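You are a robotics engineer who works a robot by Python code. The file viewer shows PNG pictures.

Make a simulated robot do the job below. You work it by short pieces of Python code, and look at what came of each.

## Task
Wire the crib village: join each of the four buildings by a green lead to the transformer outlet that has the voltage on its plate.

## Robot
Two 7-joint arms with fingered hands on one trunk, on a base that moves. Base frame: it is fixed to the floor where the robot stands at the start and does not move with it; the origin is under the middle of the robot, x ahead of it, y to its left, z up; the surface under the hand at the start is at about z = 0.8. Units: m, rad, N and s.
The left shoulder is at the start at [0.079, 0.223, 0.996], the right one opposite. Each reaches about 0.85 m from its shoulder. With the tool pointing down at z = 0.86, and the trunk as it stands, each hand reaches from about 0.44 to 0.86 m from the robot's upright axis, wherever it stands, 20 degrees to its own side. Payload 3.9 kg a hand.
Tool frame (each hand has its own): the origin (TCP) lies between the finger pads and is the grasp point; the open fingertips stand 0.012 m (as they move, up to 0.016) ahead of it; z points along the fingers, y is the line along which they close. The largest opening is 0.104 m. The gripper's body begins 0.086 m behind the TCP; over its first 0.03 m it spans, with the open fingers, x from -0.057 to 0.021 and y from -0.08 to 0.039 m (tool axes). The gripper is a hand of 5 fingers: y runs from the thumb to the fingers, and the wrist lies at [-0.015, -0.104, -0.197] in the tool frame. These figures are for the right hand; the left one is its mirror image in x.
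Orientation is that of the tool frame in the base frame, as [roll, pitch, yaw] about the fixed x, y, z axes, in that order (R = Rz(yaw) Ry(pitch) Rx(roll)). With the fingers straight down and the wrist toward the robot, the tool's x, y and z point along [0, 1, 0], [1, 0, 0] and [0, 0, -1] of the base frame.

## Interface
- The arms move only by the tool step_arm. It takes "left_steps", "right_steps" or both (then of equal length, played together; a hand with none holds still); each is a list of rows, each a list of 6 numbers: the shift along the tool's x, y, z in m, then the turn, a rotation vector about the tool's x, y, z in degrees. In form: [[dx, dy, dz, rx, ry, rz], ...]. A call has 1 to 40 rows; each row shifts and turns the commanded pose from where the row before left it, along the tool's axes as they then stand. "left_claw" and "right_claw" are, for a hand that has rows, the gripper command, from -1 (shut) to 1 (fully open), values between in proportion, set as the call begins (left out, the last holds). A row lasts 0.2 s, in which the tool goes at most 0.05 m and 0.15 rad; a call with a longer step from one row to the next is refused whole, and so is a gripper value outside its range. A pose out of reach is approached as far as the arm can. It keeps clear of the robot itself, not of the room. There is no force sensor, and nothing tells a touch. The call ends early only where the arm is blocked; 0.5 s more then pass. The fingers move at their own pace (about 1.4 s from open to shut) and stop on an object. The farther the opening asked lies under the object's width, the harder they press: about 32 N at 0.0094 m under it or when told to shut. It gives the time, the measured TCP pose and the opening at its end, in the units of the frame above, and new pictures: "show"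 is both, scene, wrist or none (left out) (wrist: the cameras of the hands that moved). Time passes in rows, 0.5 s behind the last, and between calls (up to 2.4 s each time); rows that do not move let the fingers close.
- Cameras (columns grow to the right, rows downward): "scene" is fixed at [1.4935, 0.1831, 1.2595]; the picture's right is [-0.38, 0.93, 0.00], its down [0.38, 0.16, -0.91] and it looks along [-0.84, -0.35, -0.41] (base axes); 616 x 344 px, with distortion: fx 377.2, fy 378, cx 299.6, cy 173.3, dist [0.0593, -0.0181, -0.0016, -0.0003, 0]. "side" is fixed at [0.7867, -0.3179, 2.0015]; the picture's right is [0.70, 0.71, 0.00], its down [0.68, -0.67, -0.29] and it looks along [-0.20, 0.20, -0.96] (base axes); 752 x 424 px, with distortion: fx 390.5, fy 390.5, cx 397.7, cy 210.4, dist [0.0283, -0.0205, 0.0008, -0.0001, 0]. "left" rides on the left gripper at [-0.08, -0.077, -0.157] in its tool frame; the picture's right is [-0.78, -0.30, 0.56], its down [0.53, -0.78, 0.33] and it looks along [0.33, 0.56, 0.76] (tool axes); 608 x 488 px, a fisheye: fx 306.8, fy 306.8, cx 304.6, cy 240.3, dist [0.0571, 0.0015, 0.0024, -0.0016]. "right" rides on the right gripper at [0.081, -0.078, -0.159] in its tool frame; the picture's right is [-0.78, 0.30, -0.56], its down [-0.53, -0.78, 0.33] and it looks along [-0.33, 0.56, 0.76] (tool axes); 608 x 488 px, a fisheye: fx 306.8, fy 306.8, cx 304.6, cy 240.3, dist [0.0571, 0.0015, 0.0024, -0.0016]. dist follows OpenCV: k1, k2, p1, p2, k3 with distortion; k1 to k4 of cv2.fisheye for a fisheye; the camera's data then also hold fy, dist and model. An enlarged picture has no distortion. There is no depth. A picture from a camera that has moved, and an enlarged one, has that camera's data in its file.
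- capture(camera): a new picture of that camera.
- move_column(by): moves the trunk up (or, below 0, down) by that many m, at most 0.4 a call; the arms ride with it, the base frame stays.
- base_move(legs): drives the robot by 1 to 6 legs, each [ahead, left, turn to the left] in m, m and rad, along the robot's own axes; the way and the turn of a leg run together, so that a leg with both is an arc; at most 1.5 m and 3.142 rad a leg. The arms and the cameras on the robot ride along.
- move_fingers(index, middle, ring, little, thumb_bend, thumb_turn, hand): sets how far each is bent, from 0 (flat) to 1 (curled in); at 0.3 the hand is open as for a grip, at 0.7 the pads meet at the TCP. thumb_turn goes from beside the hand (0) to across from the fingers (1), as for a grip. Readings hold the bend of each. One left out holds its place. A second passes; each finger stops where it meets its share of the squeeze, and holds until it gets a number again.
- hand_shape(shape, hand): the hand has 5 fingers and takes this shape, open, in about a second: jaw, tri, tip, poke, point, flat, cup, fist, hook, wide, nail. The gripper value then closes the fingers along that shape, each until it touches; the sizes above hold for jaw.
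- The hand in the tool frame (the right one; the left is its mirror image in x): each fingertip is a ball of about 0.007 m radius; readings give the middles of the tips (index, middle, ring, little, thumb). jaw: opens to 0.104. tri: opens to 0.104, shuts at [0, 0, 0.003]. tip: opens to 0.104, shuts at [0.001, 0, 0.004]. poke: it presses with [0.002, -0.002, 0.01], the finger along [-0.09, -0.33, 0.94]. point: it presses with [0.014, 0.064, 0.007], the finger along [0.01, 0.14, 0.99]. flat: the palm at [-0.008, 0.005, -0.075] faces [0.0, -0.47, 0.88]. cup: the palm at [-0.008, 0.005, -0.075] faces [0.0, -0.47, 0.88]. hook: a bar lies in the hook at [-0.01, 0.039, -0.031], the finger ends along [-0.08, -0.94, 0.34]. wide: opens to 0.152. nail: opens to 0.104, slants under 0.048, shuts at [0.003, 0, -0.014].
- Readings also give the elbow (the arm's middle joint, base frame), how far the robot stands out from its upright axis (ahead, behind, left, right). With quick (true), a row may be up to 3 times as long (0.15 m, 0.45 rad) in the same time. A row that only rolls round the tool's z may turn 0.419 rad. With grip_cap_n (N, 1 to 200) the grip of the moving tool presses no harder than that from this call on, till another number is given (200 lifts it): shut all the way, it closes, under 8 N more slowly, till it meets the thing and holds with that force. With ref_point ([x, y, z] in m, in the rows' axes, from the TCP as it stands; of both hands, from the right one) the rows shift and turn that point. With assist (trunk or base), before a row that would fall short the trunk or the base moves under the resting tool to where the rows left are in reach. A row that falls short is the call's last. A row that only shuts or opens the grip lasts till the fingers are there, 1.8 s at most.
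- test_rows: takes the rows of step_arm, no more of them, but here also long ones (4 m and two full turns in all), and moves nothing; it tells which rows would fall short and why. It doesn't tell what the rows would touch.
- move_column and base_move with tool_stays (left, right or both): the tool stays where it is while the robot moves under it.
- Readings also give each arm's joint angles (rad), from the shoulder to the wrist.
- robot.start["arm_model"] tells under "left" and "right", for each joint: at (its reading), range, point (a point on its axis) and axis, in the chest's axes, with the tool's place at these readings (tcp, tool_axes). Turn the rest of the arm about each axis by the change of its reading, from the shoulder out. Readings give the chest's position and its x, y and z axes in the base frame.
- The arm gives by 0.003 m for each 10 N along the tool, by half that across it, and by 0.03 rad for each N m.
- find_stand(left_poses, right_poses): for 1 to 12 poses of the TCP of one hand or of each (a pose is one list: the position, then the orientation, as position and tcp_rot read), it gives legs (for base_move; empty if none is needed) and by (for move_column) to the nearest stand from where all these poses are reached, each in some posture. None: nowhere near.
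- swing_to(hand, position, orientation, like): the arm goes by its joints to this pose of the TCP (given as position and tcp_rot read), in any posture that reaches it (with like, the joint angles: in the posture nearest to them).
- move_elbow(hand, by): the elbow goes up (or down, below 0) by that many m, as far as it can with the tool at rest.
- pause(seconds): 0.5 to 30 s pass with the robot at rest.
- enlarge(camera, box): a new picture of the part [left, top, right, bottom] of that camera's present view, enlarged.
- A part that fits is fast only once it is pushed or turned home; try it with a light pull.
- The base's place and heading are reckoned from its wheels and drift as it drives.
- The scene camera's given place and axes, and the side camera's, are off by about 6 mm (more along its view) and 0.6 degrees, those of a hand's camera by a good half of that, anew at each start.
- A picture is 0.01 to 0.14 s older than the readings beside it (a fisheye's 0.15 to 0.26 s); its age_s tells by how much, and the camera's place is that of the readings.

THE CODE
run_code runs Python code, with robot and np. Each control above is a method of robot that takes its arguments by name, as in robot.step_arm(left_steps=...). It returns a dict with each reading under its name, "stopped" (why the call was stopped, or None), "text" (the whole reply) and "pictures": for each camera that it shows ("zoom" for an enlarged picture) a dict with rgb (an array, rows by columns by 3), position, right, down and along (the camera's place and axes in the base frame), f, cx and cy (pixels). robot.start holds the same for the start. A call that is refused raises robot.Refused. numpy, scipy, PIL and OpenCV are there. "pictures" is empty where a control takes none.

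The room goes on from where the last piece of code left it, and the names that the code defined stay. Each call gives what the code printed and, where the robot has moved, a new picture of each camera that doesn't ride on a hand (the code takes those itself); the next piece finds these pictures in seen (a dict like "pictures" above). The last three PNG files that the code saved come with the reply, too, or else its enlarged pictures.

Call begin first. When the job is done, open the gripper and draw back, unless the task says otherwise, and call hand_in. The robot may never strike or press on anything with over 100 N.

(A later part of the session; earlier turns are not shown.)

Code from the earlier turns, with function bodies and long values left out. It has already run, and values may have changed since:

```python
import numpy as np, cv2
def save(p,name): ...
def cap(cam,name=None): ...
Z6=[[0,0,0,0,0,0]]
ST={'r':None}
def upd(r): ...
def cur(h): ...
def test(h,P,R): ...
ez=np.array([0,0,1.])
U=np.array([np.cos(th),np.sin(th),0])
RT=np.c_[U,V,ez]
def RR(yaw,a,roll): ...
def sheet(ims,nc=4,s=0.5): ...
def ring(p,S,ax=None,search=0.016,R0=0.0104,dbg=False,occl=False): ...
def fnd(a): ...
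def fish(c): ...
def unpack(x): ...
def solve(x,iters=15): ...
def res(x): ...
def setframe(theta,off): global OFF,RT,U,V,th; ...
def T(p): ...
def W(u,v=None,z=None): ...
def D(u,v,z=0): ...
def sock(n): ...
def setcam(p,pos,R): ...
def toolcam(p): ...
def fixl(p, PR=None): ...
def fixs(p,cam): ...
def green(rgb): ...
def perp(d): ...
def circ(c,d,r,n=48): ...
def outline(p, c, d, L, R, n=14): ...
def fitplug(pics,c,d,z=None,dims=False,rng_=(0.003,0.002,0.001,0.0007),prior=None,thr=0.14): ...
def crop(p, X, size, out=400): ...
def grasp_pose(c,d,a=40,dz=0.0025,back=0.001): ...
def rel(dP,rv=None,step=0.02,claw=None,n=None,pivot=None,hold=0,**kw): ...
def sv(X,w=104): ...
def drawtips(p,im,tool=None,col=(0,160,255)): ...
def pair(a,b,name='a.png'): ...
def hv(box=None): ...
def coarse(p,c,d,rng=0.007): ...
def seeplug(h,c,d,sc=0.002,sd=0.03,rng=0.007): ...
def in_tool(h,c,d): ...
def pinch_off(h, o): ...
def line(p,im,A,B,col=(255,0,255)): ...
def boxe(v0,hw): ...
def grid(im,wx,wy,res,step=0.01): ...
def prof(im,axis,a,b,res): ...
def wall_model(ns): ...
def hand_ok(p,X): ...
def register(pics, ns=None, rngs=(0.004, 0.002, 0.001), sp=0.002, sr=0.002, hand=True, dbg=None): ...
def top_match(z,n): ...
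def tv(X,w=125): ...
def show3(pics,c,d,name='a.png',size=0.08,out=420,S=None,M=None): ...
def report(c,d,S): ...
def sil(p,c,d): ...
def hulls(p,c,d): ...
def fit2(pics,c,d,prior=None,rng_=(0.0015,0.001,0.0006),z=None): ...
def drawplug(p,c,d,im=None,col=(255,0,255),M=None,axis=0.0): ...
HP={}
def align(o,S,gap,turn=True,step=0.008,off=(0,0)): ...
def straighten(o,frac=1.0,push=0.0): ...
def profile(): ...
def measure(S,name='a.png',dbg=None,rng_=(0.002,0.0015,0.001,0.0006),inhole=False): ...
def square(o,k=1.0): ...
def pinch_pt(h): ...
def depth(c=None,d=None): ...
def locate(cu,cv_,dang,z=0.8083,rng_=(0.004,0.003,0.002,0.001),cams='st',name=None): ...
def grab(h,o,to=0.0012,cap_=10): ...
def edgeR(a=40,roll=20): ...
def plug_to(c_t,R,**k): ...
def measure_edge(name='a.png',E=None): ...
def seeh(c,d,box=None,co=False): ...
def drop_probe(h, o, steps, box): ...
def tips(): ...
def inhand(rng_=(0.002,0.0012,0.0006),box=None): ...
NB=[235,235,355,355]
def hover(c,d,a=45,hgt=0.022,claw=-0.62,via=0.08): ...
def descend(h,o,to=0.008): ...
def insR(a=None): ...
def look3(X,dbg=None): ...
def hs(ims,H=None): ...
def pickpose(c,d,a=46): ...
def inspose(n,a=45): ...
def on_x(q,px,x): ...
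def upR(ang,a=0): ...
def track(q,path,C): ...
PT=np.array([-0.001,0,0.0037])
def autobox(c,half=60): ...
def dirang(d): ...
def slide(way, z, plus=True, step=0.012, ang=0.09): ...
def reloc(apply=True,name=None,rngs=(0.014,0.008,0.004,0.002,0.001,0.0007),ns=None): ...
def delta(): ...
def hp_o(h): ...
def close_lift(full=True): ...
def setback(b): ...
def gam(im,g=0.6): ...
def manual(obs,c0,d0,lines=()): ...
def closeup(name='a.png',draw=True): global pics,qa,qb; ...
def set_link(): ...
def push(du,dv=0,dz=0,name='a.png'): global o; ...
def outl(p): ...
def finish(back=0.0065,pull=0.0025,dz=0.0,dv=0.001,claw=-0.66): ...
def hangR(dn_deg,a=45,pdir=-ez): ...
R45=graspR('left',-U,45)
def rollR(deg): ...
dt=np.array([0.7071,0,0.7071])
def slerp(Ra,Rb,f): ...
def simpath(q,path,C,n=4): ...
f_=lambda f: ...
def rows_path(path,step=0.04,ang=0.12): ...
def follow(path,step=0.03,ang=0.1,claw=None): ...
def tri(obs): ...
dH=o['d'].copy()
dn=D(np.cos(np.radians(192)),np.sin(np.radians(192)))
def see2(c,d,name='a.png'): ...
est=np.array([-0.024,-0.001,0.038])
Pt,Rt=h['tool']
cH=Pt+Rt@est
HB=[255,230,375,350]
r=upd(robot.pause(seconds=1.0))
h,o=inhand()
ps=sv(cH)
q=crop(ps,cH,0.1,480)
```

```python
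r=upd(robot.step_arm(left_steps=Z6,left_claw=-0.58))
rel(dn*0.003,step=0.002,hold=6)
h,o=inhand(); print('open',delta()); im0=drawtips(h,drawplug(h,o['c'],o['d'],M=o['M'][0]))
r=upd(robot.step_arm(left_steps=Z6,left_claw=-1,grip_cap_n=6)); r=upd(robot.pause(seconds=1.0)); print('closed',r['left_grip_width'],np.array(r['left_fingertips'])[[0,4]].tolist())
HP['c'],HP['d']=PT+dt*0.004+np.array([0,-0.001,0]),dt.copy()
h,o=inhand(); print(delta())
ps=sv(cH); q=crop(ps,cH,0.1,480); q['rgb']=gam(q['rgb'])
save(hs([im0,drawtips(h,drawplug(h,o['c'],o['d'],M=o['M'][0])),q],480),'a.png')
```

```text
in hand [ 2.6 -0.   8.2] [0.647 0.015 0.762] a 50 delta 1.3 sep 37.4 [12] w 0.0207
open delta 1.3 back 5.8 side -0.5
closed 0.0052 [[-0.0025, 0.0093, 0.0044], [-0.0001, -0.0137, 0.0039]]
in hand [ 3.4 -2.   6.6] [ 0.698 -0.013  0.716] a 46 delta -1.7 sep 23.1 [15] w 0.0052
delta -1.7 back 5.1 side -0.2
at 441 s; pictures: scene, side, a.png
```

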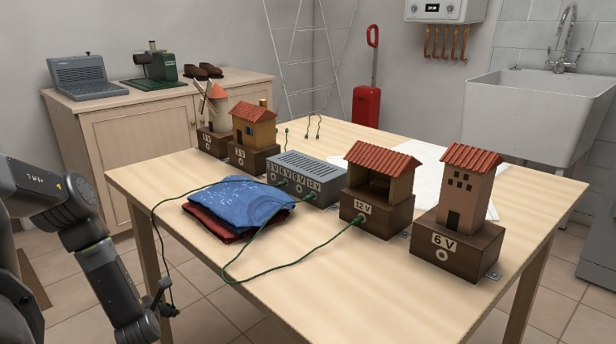

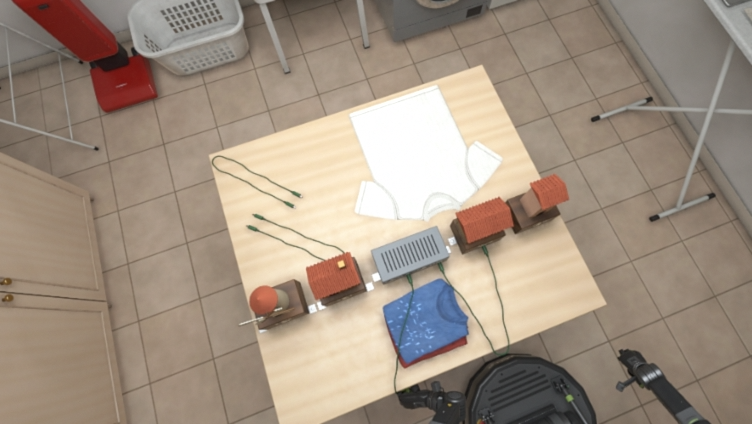

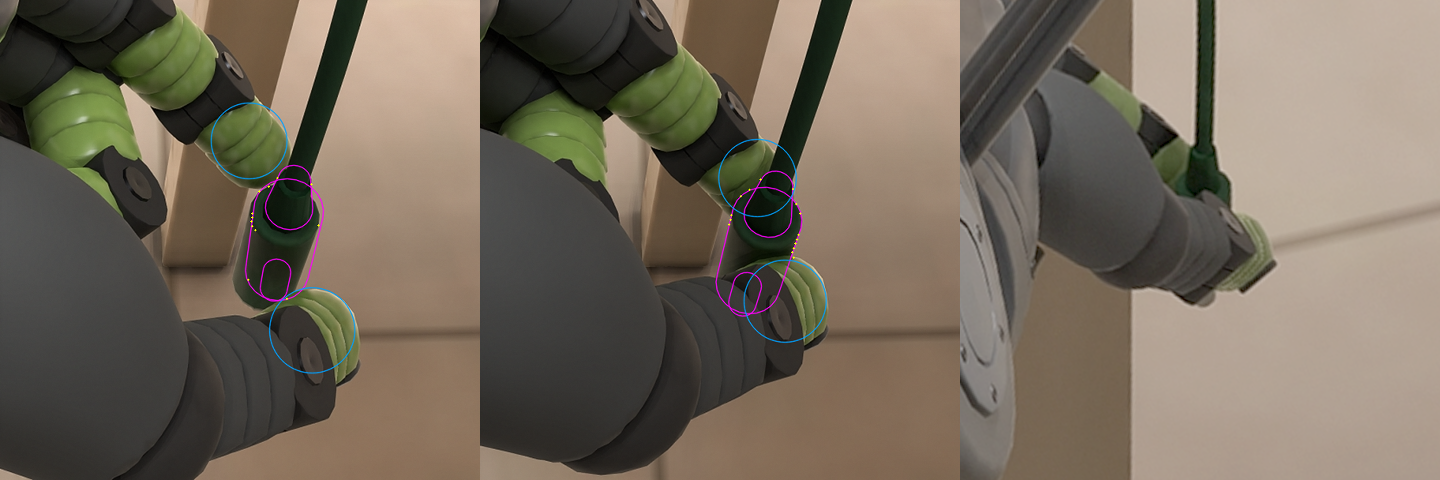

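```python
r=upd(robot.step_arm(left_steps=Z6*2,left_claw=-1,grip_cap_n=14)); h,o=inhand(); print(delta(),np.array(r['left_fingertips'])[[0,4]].tolist()); im0=drawtips(h,drawplug(h,o['c'],o['d'],M=o['M'][0]))
r=upd(robot.step_arm(left_steps=Z6*2,left_claw=-1,grip_cap_n=200)); h,o=inhand(); print(delta(),np.array(r['left_fingertips'])[[0,4]].tolist())
save(hs([im0,drawtips(h,drawplug(h,o['c'],o['d'],M=o['M'][0]))],480),'a.png')
```

```text
in hand [ 3.7 -1.3  7.3] [ 0.693 -0.027  0.721] a 46 delta -1.4 sep 21.9 [13] w 0.0042
delta -1.4 back 6.4 side -0.2 [[-0.0028, 0.0094, 0.0045], [-0.0007, -0.0123, 0.0028]]
in hand [ 4.5 -0.1  6.3] [ 0.704 -0.041  0.709] a 45 delta -1.1 sep 18.7 [13] w 0.003
delta -1.1 back 5.6 side -0.6 [[-0.0009, 0.0084, 0.0048], [0.0005, -0.0099, 0.0013]]
at 443 s; pictures: scene, side, a.png
```

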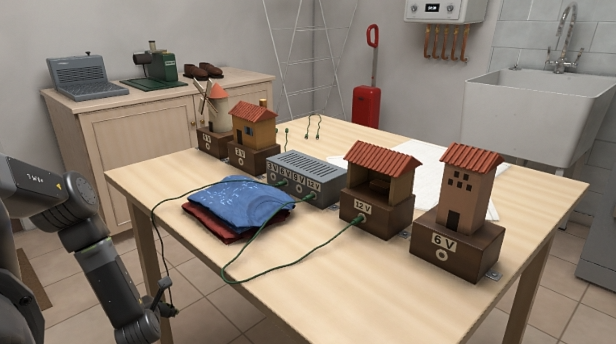

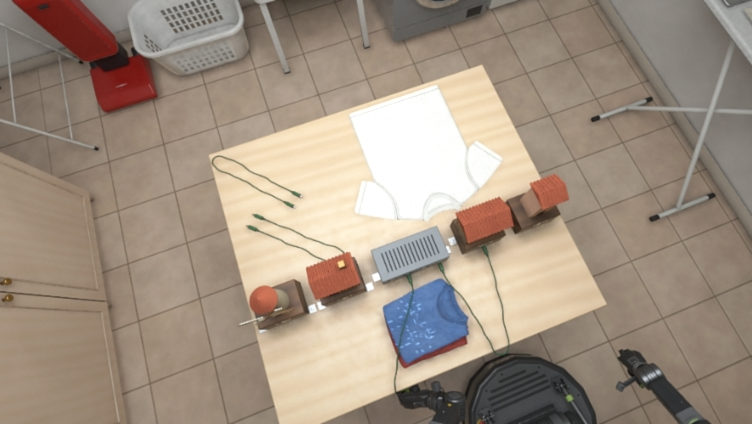

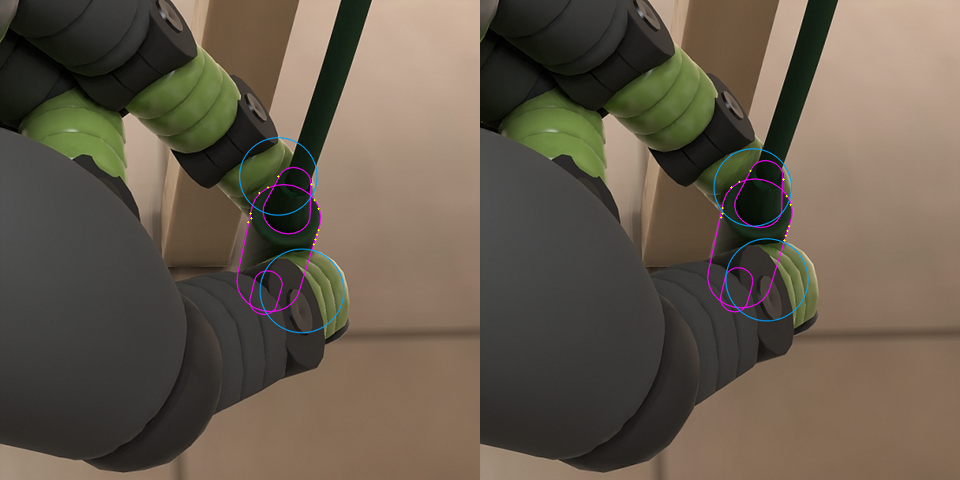

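```python
r=upd(robot.pause(seconds=2)); print(r['left_grip_width'],np.array(r['left_fingertips'])[[0,4]].tolist())
h=hv([275,245,355,325]); h['rgb']=gam(h['rgb'],0.55); q=crop(sv(cH),cH,0.07,480); q['rgb']=gam(q['rgb'],0.55)
save(hs([h,q],520),'a.png')
```

```text
0.003 [[-0.0009, 0.0084, 0.0048], [0.0005, -0.0099, 0.0013]]
at 445 s; pictures: scene, side, a.png
```

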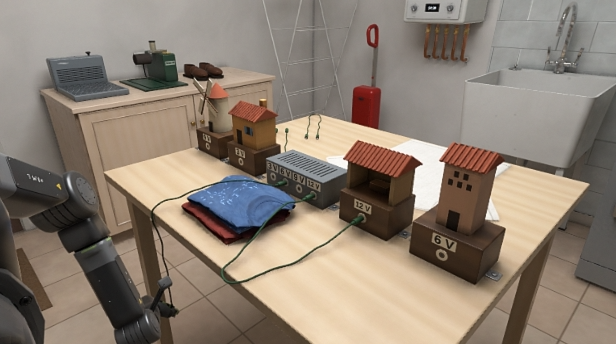

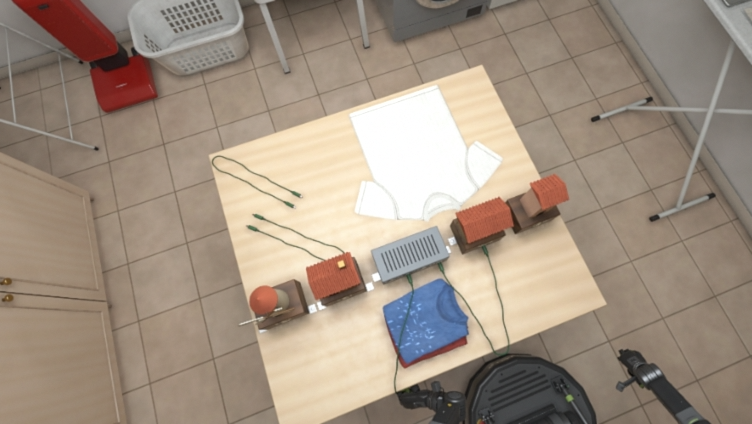

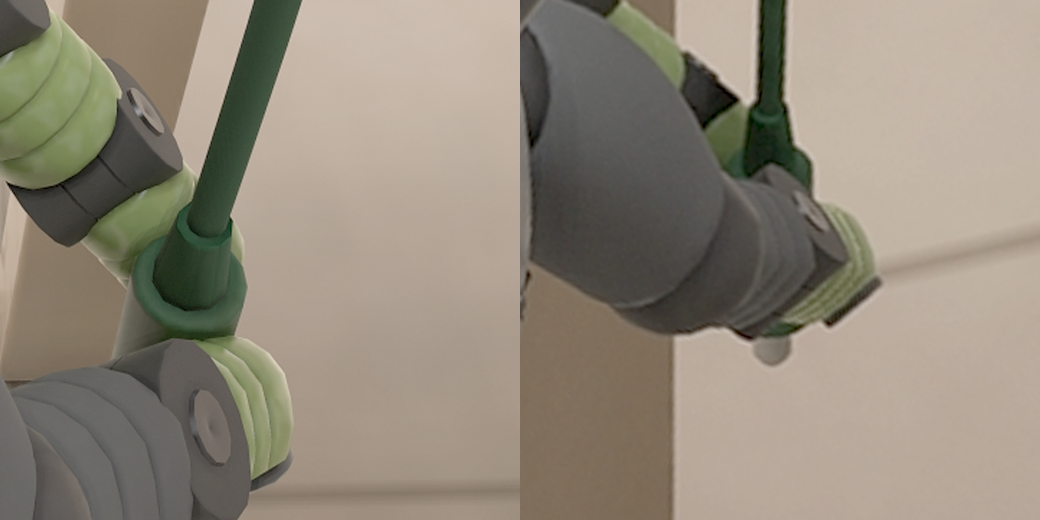

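```python
Rh=cur('left')[1]; f_=lambda f:slerp(R45,Rh,f)
print(((f_(0.5)@dt)@RT).round(2))
ok=follow([((1.07,-0.01,0.55),Rh),((1.10,0.0,0.60),f_(0.93)),((1.11,0.0,0.70),f_(0.7)),((1.11,0.02,0.82),f_(0.5))],step=0.02,ang=0.08)
save(cap('left'),'a.png')
```

```text
[-0.53  0.64 -0.55]
(1.07, -0.01, 0.55) err 1.8 [0.895, 0.82, -2.203, 1.679, 0.049, -1.63, -2.403] elbow [ 1.19 -0.05  0.92] w 0.003
(1.1, 0.0, 0.6) err 0.6 [0.942, 0.976, -2.14, 1.974, 0.106, -1.689, -2.334] elbow [ 1.21 -0.08  0.95] w 0.003
(1.11, 0.0, 0.7) err 1.9 [1.122, 1.396, -1.878, 2.351, 0.559, -1.442, -2.232] elbow [ 1.29 -0.14  1.05] w 0.003
(1.11, 0.02, 0.82) err 3.0 [1.412, 1.735, -1.564, 2.487, 1.325, -1.349, -2.257] elbow [ 1.38 -0.14  1.1 ] w 0.0029
at 453 s; pictures: scene, side, a.png
```

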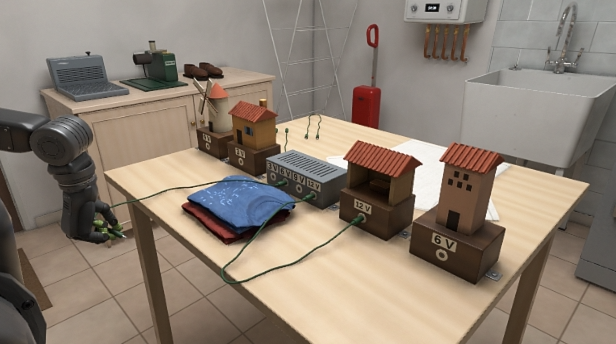

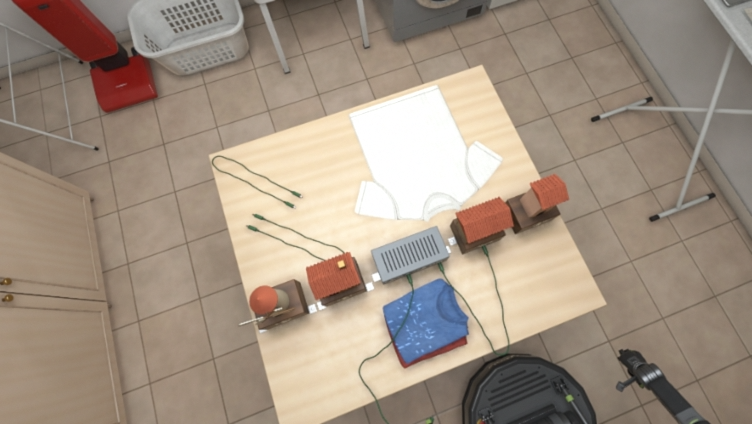

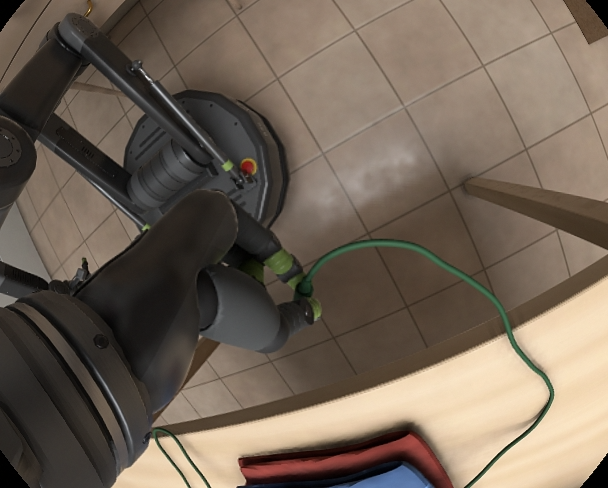

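```python
ok=follow([((1.10,0.0,0.95),f_(0.42)),((1.06,0.02,1.10),f_(0.3))],step=0.025,ang=0.08)
save(cap('left'),'a.png')
```

```text
(1.1, 0.0, 0.95) err 2.4 [1.662, 1.817, -1.223, 2.353, 1.868, -1.649, -2.292] elbow [ 1.41 -0.14  1.1 ] w 0.0029
(1.06, 0.02, 1.1) err 1.3 [1.806, 1.511, -0.904, 1.997, 2.161, -1.902, -1.871] elbow [ 1.32 -0.15  1.11] w 0.0029
at 456 s; pictures: scene, side, a.png
```

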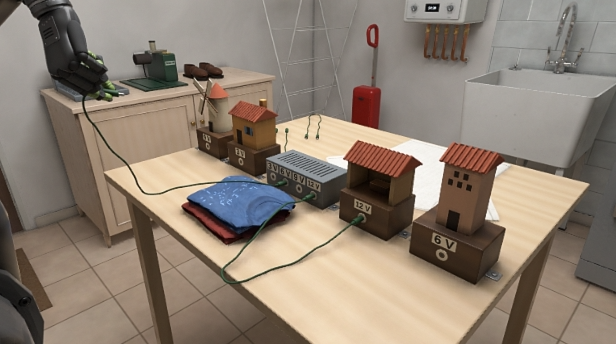

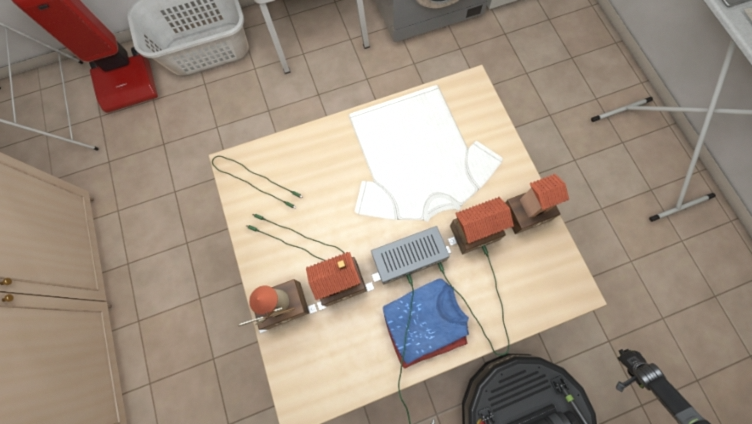

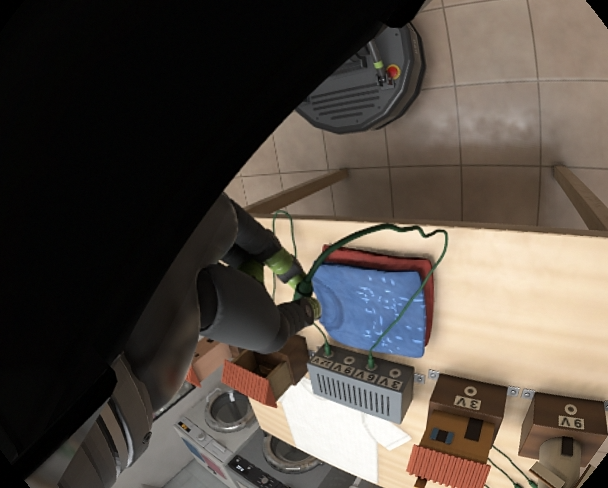

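```python
ok=follow([((1.0,0.10,1.16),f_(0.15)),((0.97,0.25,1.18),f_(0.08))],step=0.025,ang=0.07); im0=cap('scene')['rgb']
if ok: ok=follow([((0.94,0.40,1.13),f_(0.03)),((0.90,0.52,1.01),R45)],step=0.025,ang=0.07)
save(hs([im0,cap('left')],488),'a.png')
```

```text
(1.0, 0.1, 1.16) err 1.0 [1.941, 1.288, -0.963, 1.916, 2.126, -1.642, -1.37] elbow [ 1.25 -0.13  1.13] w 0.003
(0.97, 0.25, 1.18) err 3.7 [2.035, 0.949, -1.056, 1.998, 1.895, -1.384, -0.831] elbow [ 1.16 -0.08  1.17] w 0.003
(0.94, 0.4, 1.13) err 1.5 [2.011, 0.593, -1.25, 2.037, 1.464, -1.169, -0.335] elbow [1.08 0.01 1.19] w 0.0028
(0.9, 0.52, 1.01) err 0.8 [1.796, 0.264, -1.466, 1.899, 0.935, -1.038, -0.017] elbow [1.03 0.11 1.13] w 0.0032
at 466 s; pictures: scene, side, a.png
```

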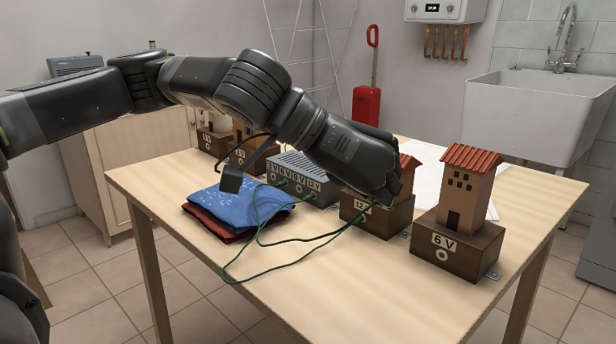

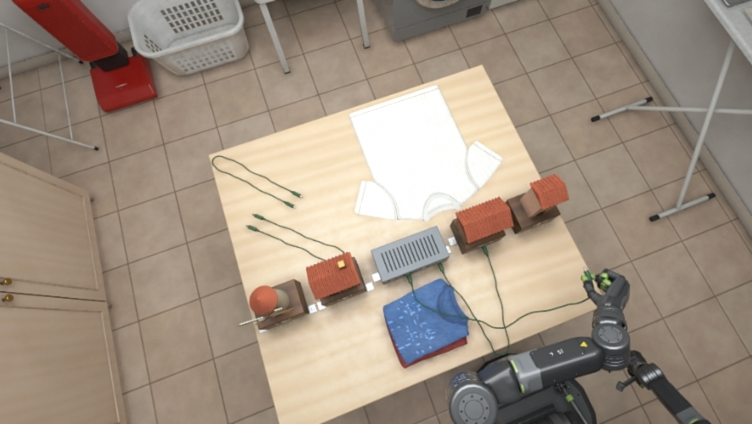

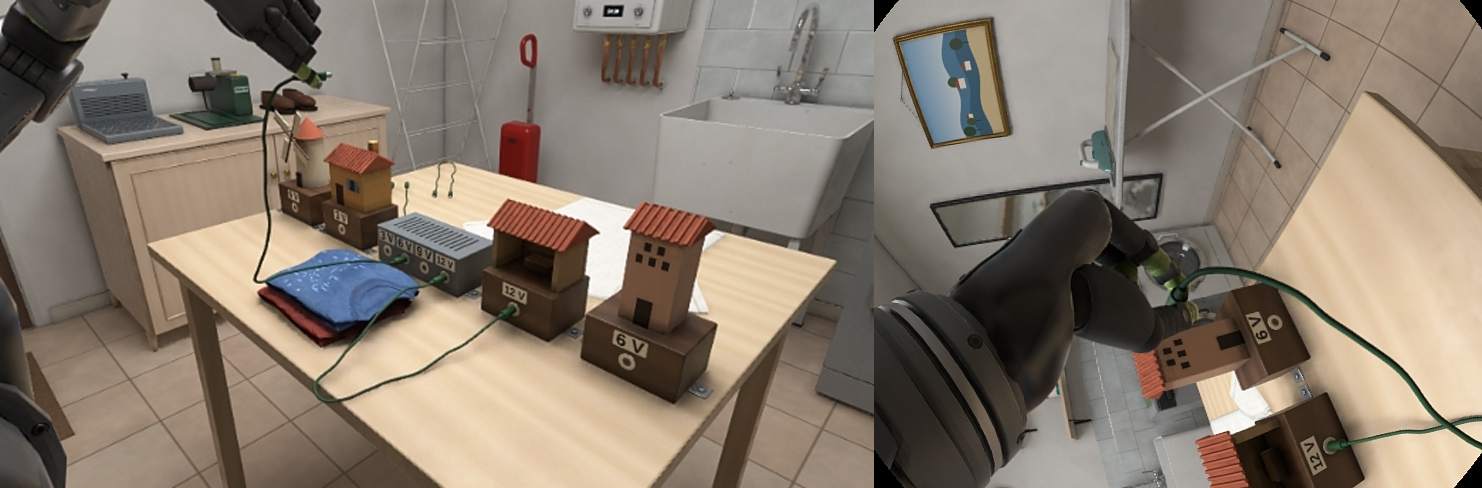

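```python
S=sock('tower')
follow([((0.83,0.535,0.89),R45),((0.785,0.535,0.84),R45)],step=0.02)
h=hv(HB); ps=sv(S+U*0.06); pt=tv(S+U*0.06); Pt,Rt=h['tool']; c_,d_=Pt+Rt@HP['c'],Rt@HP['d']
save(np.hstack([drawplug(crop(p,c_,0.08,450),c_,d_) for p in (h,ps,pt)]),'a.png')
```

```text
(0.83, 0.535, 0.89) err 1.1 [1.574, 0.199, -1.595, 1.625, 0.726, -0.794, -0.094] elbow [1.02 0.13 1.06] w 0.0028
(0.785, 0.535, 0.84) err 1.1 [1.508, 0.145, -1.644, 1.395, 0.77, -0.627, -0.222] elbow [1.02 0.15 1.03] w 0.0001
at 470 s; pictures: scene, side, a.png
```

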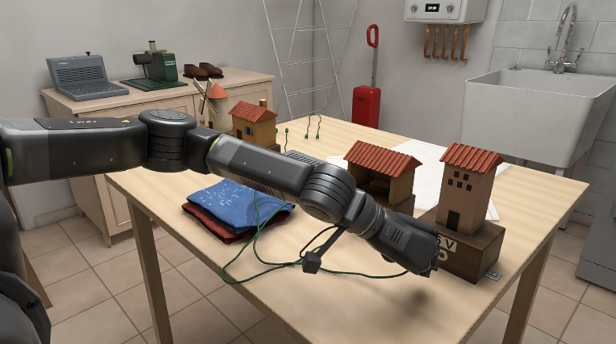

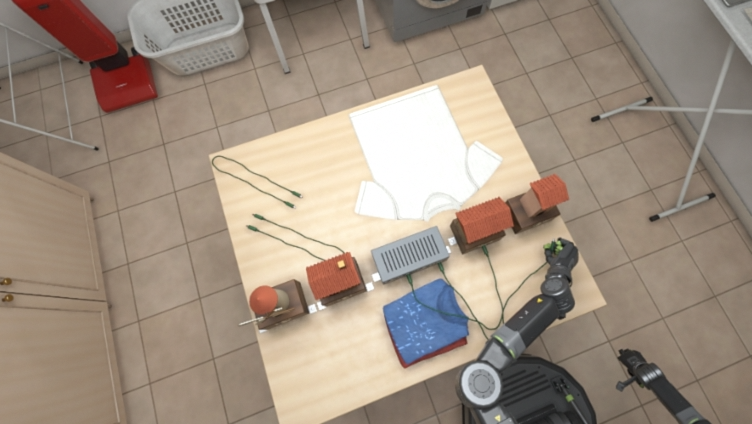

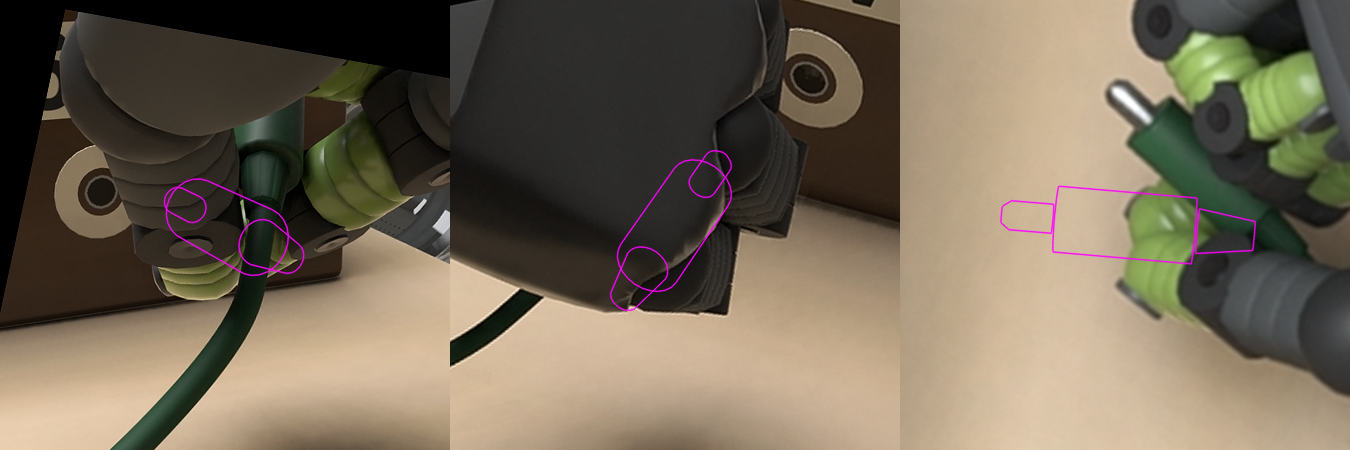

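```python
follow([((0.80,0.52,0.84),R45),((0.80,0.52,0.8145),R45)],step=0.008)
for cl in (-0.85,-0.7,-0.55,-0.4): r=upd(robot.step_arm(left_steps=Z6,left_claw=cl))
r=upd(robot.pause(seconds=1))
X=W(0.81,0.51,0.81); save(hs([hv([220,200,400,380]),sv(X,140),tv(X,125)],400),'a.png')
```

```text
(0.8, 0.52, 0.84) err 2.2 [1.508, 0.208, -1.648, 1.497, 0.719, -0.653, -0.166] elbow [1.03 0.13 1.04] w 0.0001
(0.8, 0.52, 0.8145) err 2.3 [1.449, 0.206, -1.651, 1.468, 0.66, -0.613, -0.157] elbow [1.03 0.13 1.01] w 0.0001
at 477 s; pictures: scene, side, a.png
```

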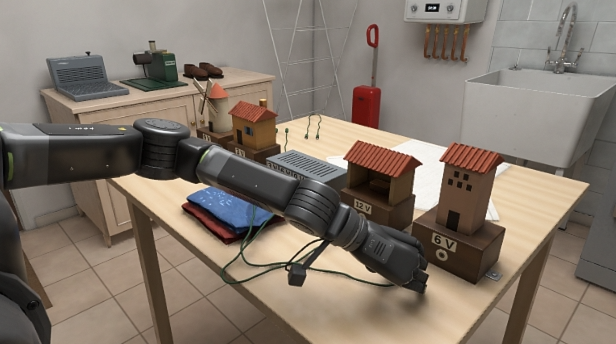

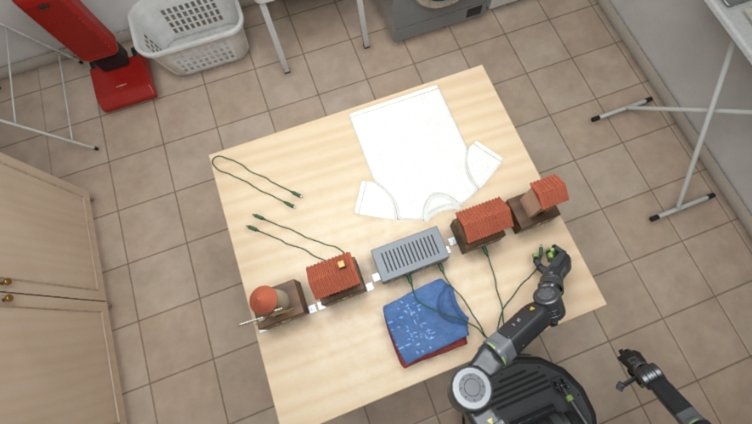

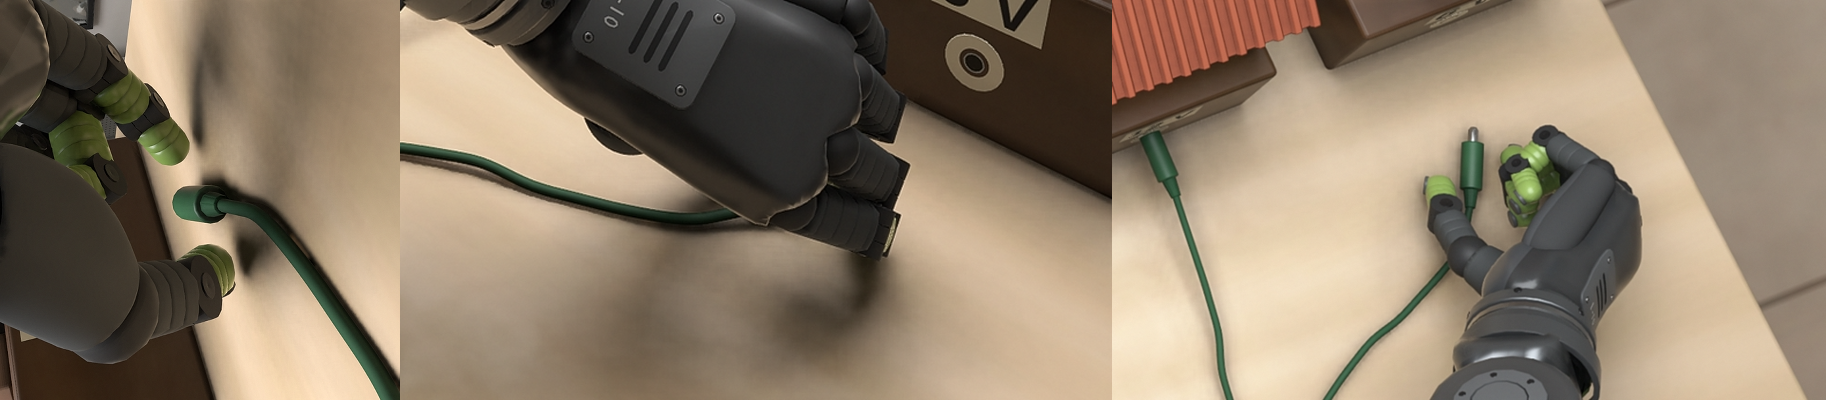

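```python
rel(ez*0.03,step=0.01); rel(ez*0.05+U*0.04,step=0.025)
r=upd(robot.hand_shape(shape='nail',hand='left')); r=upd(robot.step_arm(left_steps=Z6,left_claw=-0.62))
c,d=locate(0.795,0.522,158,cams='t',name='b.png')
P,R=pickpose(c,d); print(test('left',P+ez*0.08,R))
res_=hover(c,d,46,via=0.07)
```

```text
plug [0.7912 0.519  0.8083] dir 150.8 [51] med 0.14
every row is in reach
left fingertips at the last pose, as now bent (base frame): [[0.919, 0.156, 0.887], [0.913, 0.132, 0.919], [0.907, 0.133, 0.937], [0.904, 0.135, 0.948], [0.892, 0.134, 0.889]]
left at [0.8982 0.1551 0.8699] err [ 0.6756  0.4534 -0.2704] ang [0.03 0.16 0.1 ] w 0.0195 q [1.52, 0.236, -1.539, 1.248, 1.885, -0.6, -1.613]
left at [0.896  0.1555 0.8217] err [-1.5244  0.8534 -0.4704] ang [0.2  0.13 0.03] w 0.0195 q [1.431, 0.218, -1.548, 1.194, 1.892, -0.559, -1.709]
apparent shift [-1.4  0.5 -1.5] [24] pinch off [-6.1 -0.1 23.1]
at 486 s; pictures: scene, side, b.png, a.png
```

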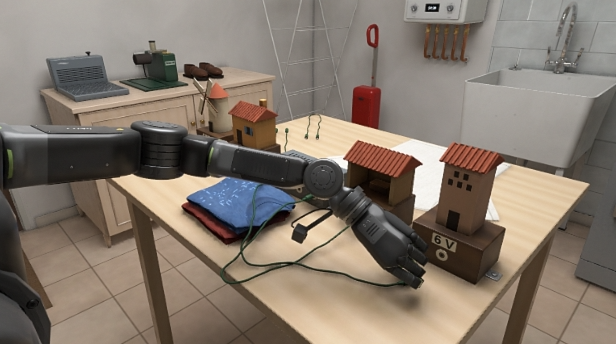

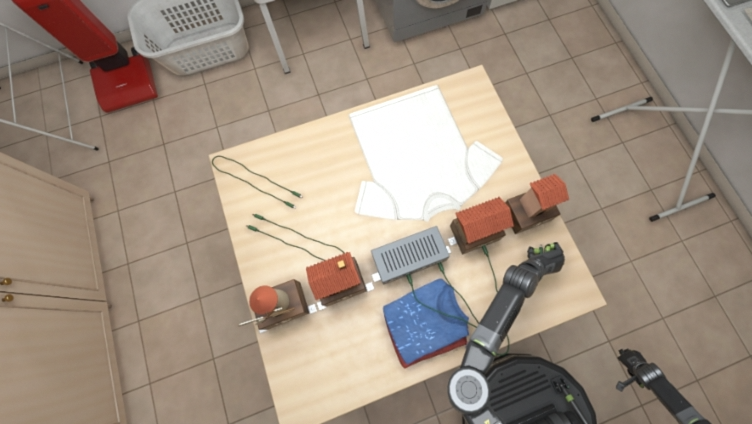

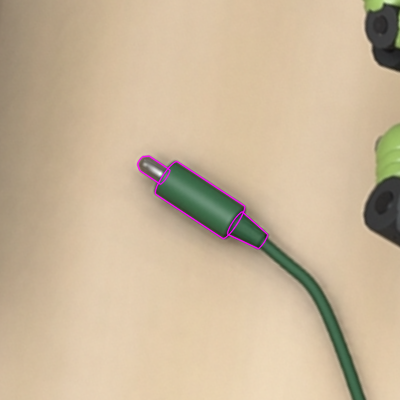

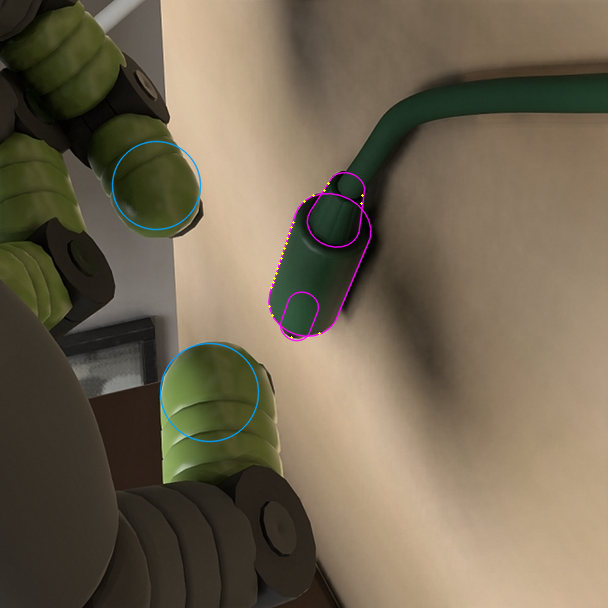

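```python
def dval():
    ft=np.array(ST['r']['left_fingertips'])[[0,4]].mean(0); d=HP['d']; n=np.array([d[2],0,-d[0]]); n/=np.linalg.norm(n); return (ft-HP['c'])@n
def lower_on(res_,target=0.0016,maxcmd=0.0125):
    h,o=descend(*res_); HP['c'],HP['d']=in_tool(h,o['c'],o['d']); tot=0
    while dval()>target+0.0004 and tot<maxcmd:
        s_=float(np.clip((dval()-target)*0.6,0.001,0.003)); h,q_,o2=drop_probe(h,hp_o(h),[s_],NB); tot+=s_
    print(delta(),'cmd',tot); return h
h=lower_on(res_)
h,o=close_lift(); setback(0.006)
save(hs([drawplug(h,o['c'],o['d'],M=o['M'][0]),drawplug(tv(o['c'],125),o['c'],o['d'])],480),'a.png')
```

```text
pinch off [-6.8 -0.4 12.2] [21]
  cmd 3.0 got 3.9 side [-0.4  0.6 -0.4] [15] z 0.8053
  cmd 3.0 got 4.4 side [ 0.3 -0.8  0.3] [21] z 0.8013
  cmd 1.6 got 1.7 side [ 0.1 -0.3  0.1] [20] z 0.7993
  cmd 1.0 got 0.1 side [-0.  0. -0.] [21] z 0.7992
  cmd 1.0 got 0.3 side [0. 0. 0.] [20] z 0.7990
  cmd 1.0 got 0.0 side [0.  0.1 0. ] [20] z 0.7991
  cmd 1.0 got -0.1 side [ 0.  -0.   0.1] [20] z 0.7991
  cmd 1.0 got 0.0 side [ 0. -0.  0.] [20] z 0.7990
delta 2.2 back 6.8 side -0.8 cmd 0.01262496347367282
closed 0.0102 [[-0.0026, 0.0113, -0.0144], [-0.0034, -0.0126, -0.0158]]
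in hand [ 0.3 -1.6 -6.9] [0.7   0.003 0.714] a 46 delta 3.0 sep 22.7 [21] w 0.0073
delta 3.0 back 6.6 side -0.2
in hand [ 0.2 -1.3 -5.8] [ 0.702 -0.001  0.713] a 45 delta 2.9 sep 22.7 [20] w 0.0059
delta 2.9 back 8.5 side 0.0 [[-0.005, 0.0099, -0.0127], [-0.0023, -0.0125, -0.0151]]
at 496 s; pictures: scene, side, a.png
```

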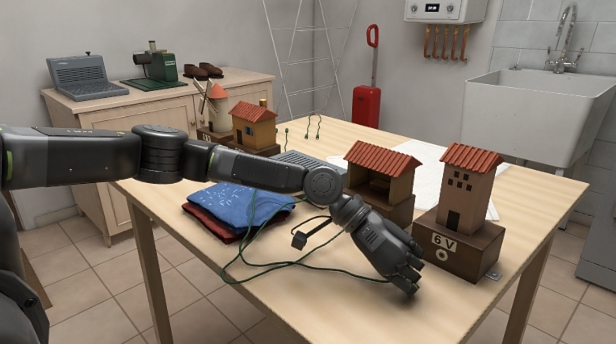

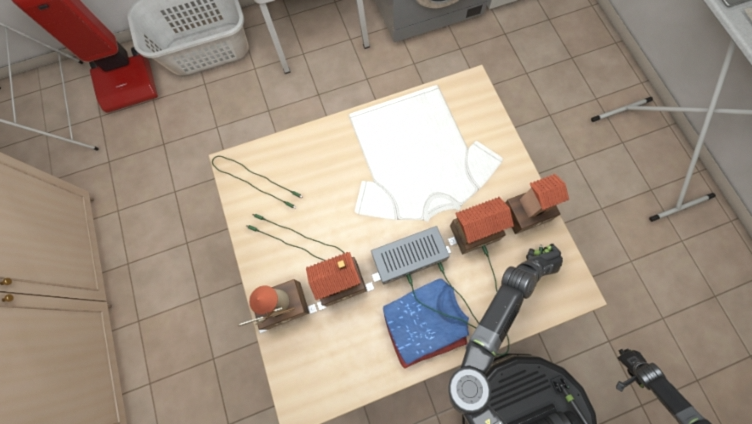

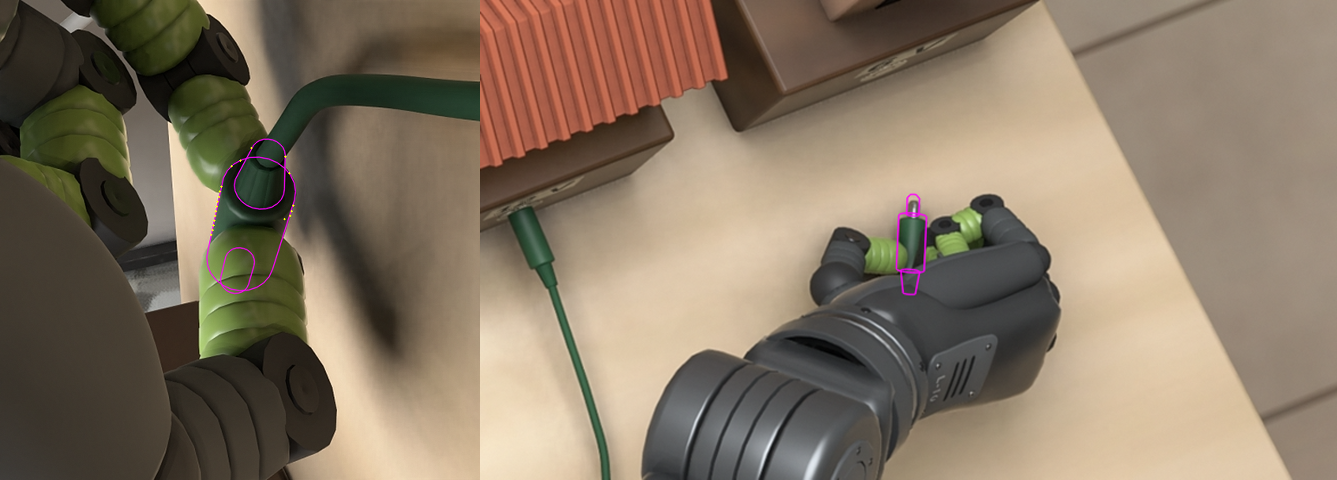

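```python
def lower_on(res_,target=0.0016,maxcmd=0.0135):
    h,o=descend(*res_); HP['c'],HP['d']=in_tool(h,o['c'],o['d']); tot=0; stall=0
    while dval()>target+0.0004 and tot<maxcmd and stall<2:
        d0=dval(); s_=float(np.clip((d0-target)*0.6,0.001,0.003)); h,q_,o2=drop_probe(h,hp_o(h),[s_],NB); tot+=s_
        stall=stall+1 if (d0-dval()<0.0004 and d0<0.004) else 0
    print(delta(),'cmd',tot); return h
plug_to(S+U*0.055+ez*0.004,insR(45),step=0.012,ang=0.06)
plug_to(S+U*0.036+ez*0.001,insR(45),step=0.008)
o=measure(S,rng_=(0.003,0.002,0.001,0.0006)); print(delta())
```

```text
left at [0.8823 0.1755 0.8295] err [-0.1016  0.15    0.1892] ang [-0.03  0.11  0.05] w 0.0061 q [1.541, 0.11, -1.723, 1.279, 0.84, -0.517, -0.243]
left at [0.8644 0.1828 0.8264] err [-0.3805  0.3437  0.0892] ang [ 0.21 -0.3  -0.15] w 0.0057 q [1.552, 0.075, -1.751, 1.173, 0.96, -0.454, -0.346]
reg shift [ 0.1  0.  -0.2] rot [-0.   -0.01 -0.  ] n [13, 0] inl 13 med 0.16
 n [16, 4, 36] med 0.45 cam [ 0.2  0.1 -0.4] in tool [-2.7 -2.8 -8.1] [ 0.699 -0.06   0.712] w 0.0057 tcp [744.4 536.5 826.7]
tip rel socket (u,v,z) mm [15.06 -2.58 -0.56]  yaw 3.3 pitch -0.8
delta 3.5 back 6.0 side 1.5
at 499 s; pictures: scene, side, a.png
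```

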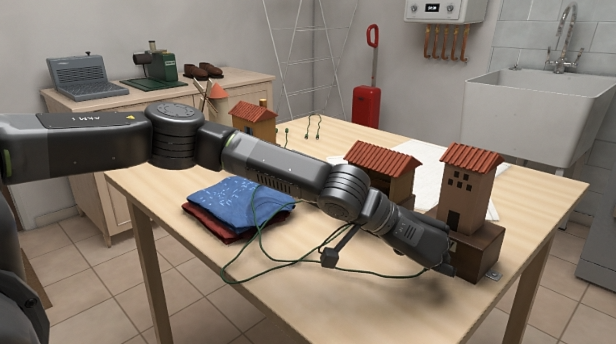

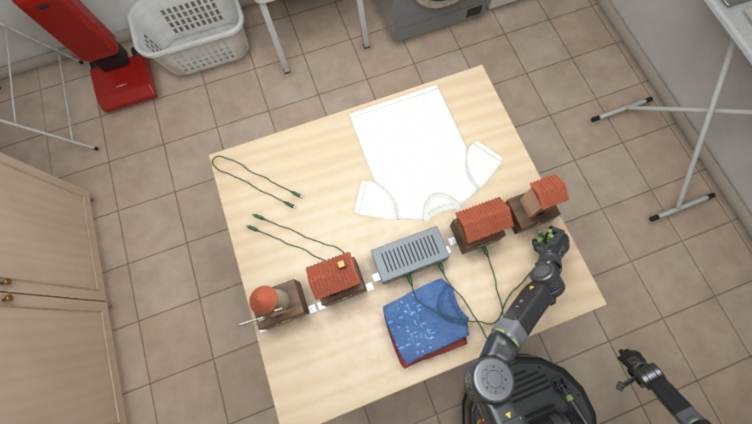

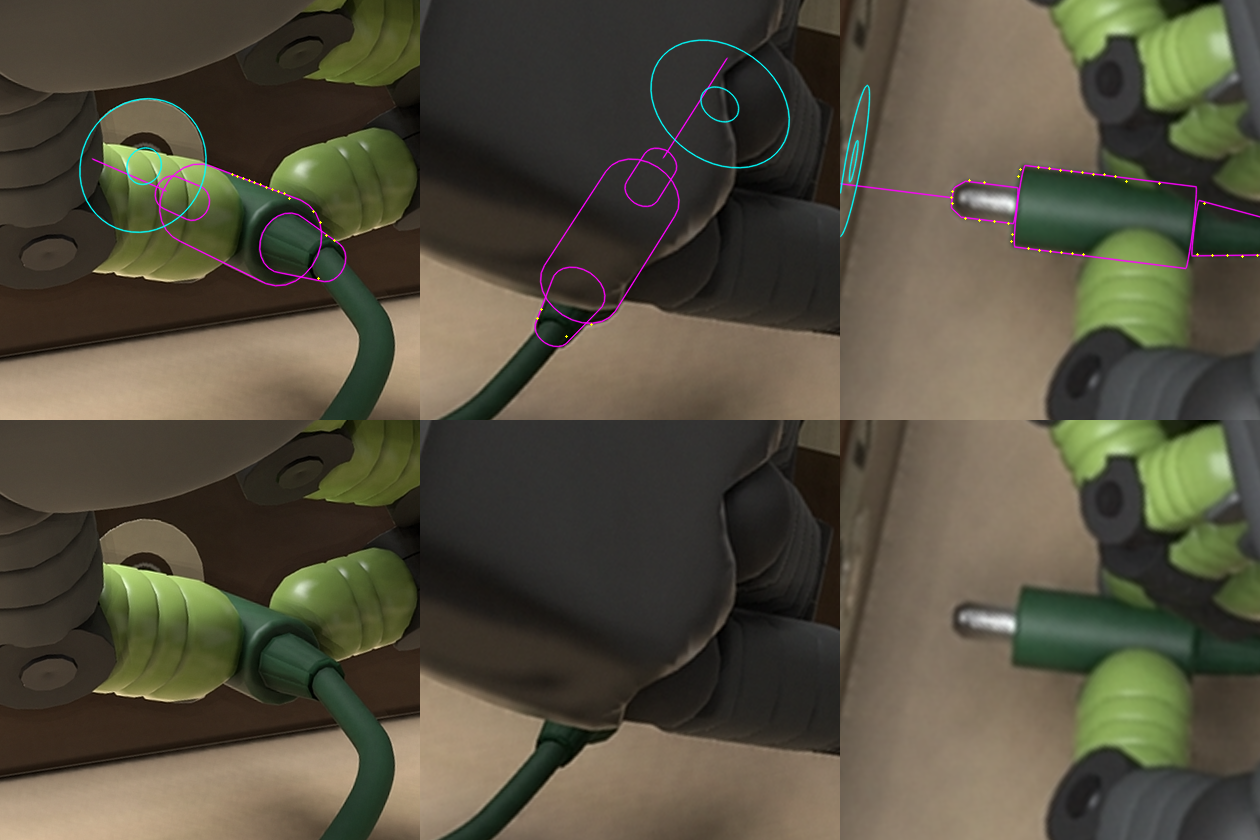

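```python
align(o,S,0.004); o=measure(S); print(delta())
```

```text
reg shift [-0. -0.  0.] rot [-0.  0. -0.] n [12, 0] inl 12 med 0.13
 n [16, 6, 41] med 0.41 cam [ 0.3  0.1 -0.7] in tool [-4.1 -2.3 -8.4] [0.665 0.045 0.745] w 0.005 tcp [732.6 537.8 827.1]
tip rel socket (u,v,z) mm [ 4.52  2.29 -1.7 ]  yaw -5.9 pitch -2.5
delta 3.0 back 4.6 side 0.9
at 500 s; pictures: scene, side, a.png
```

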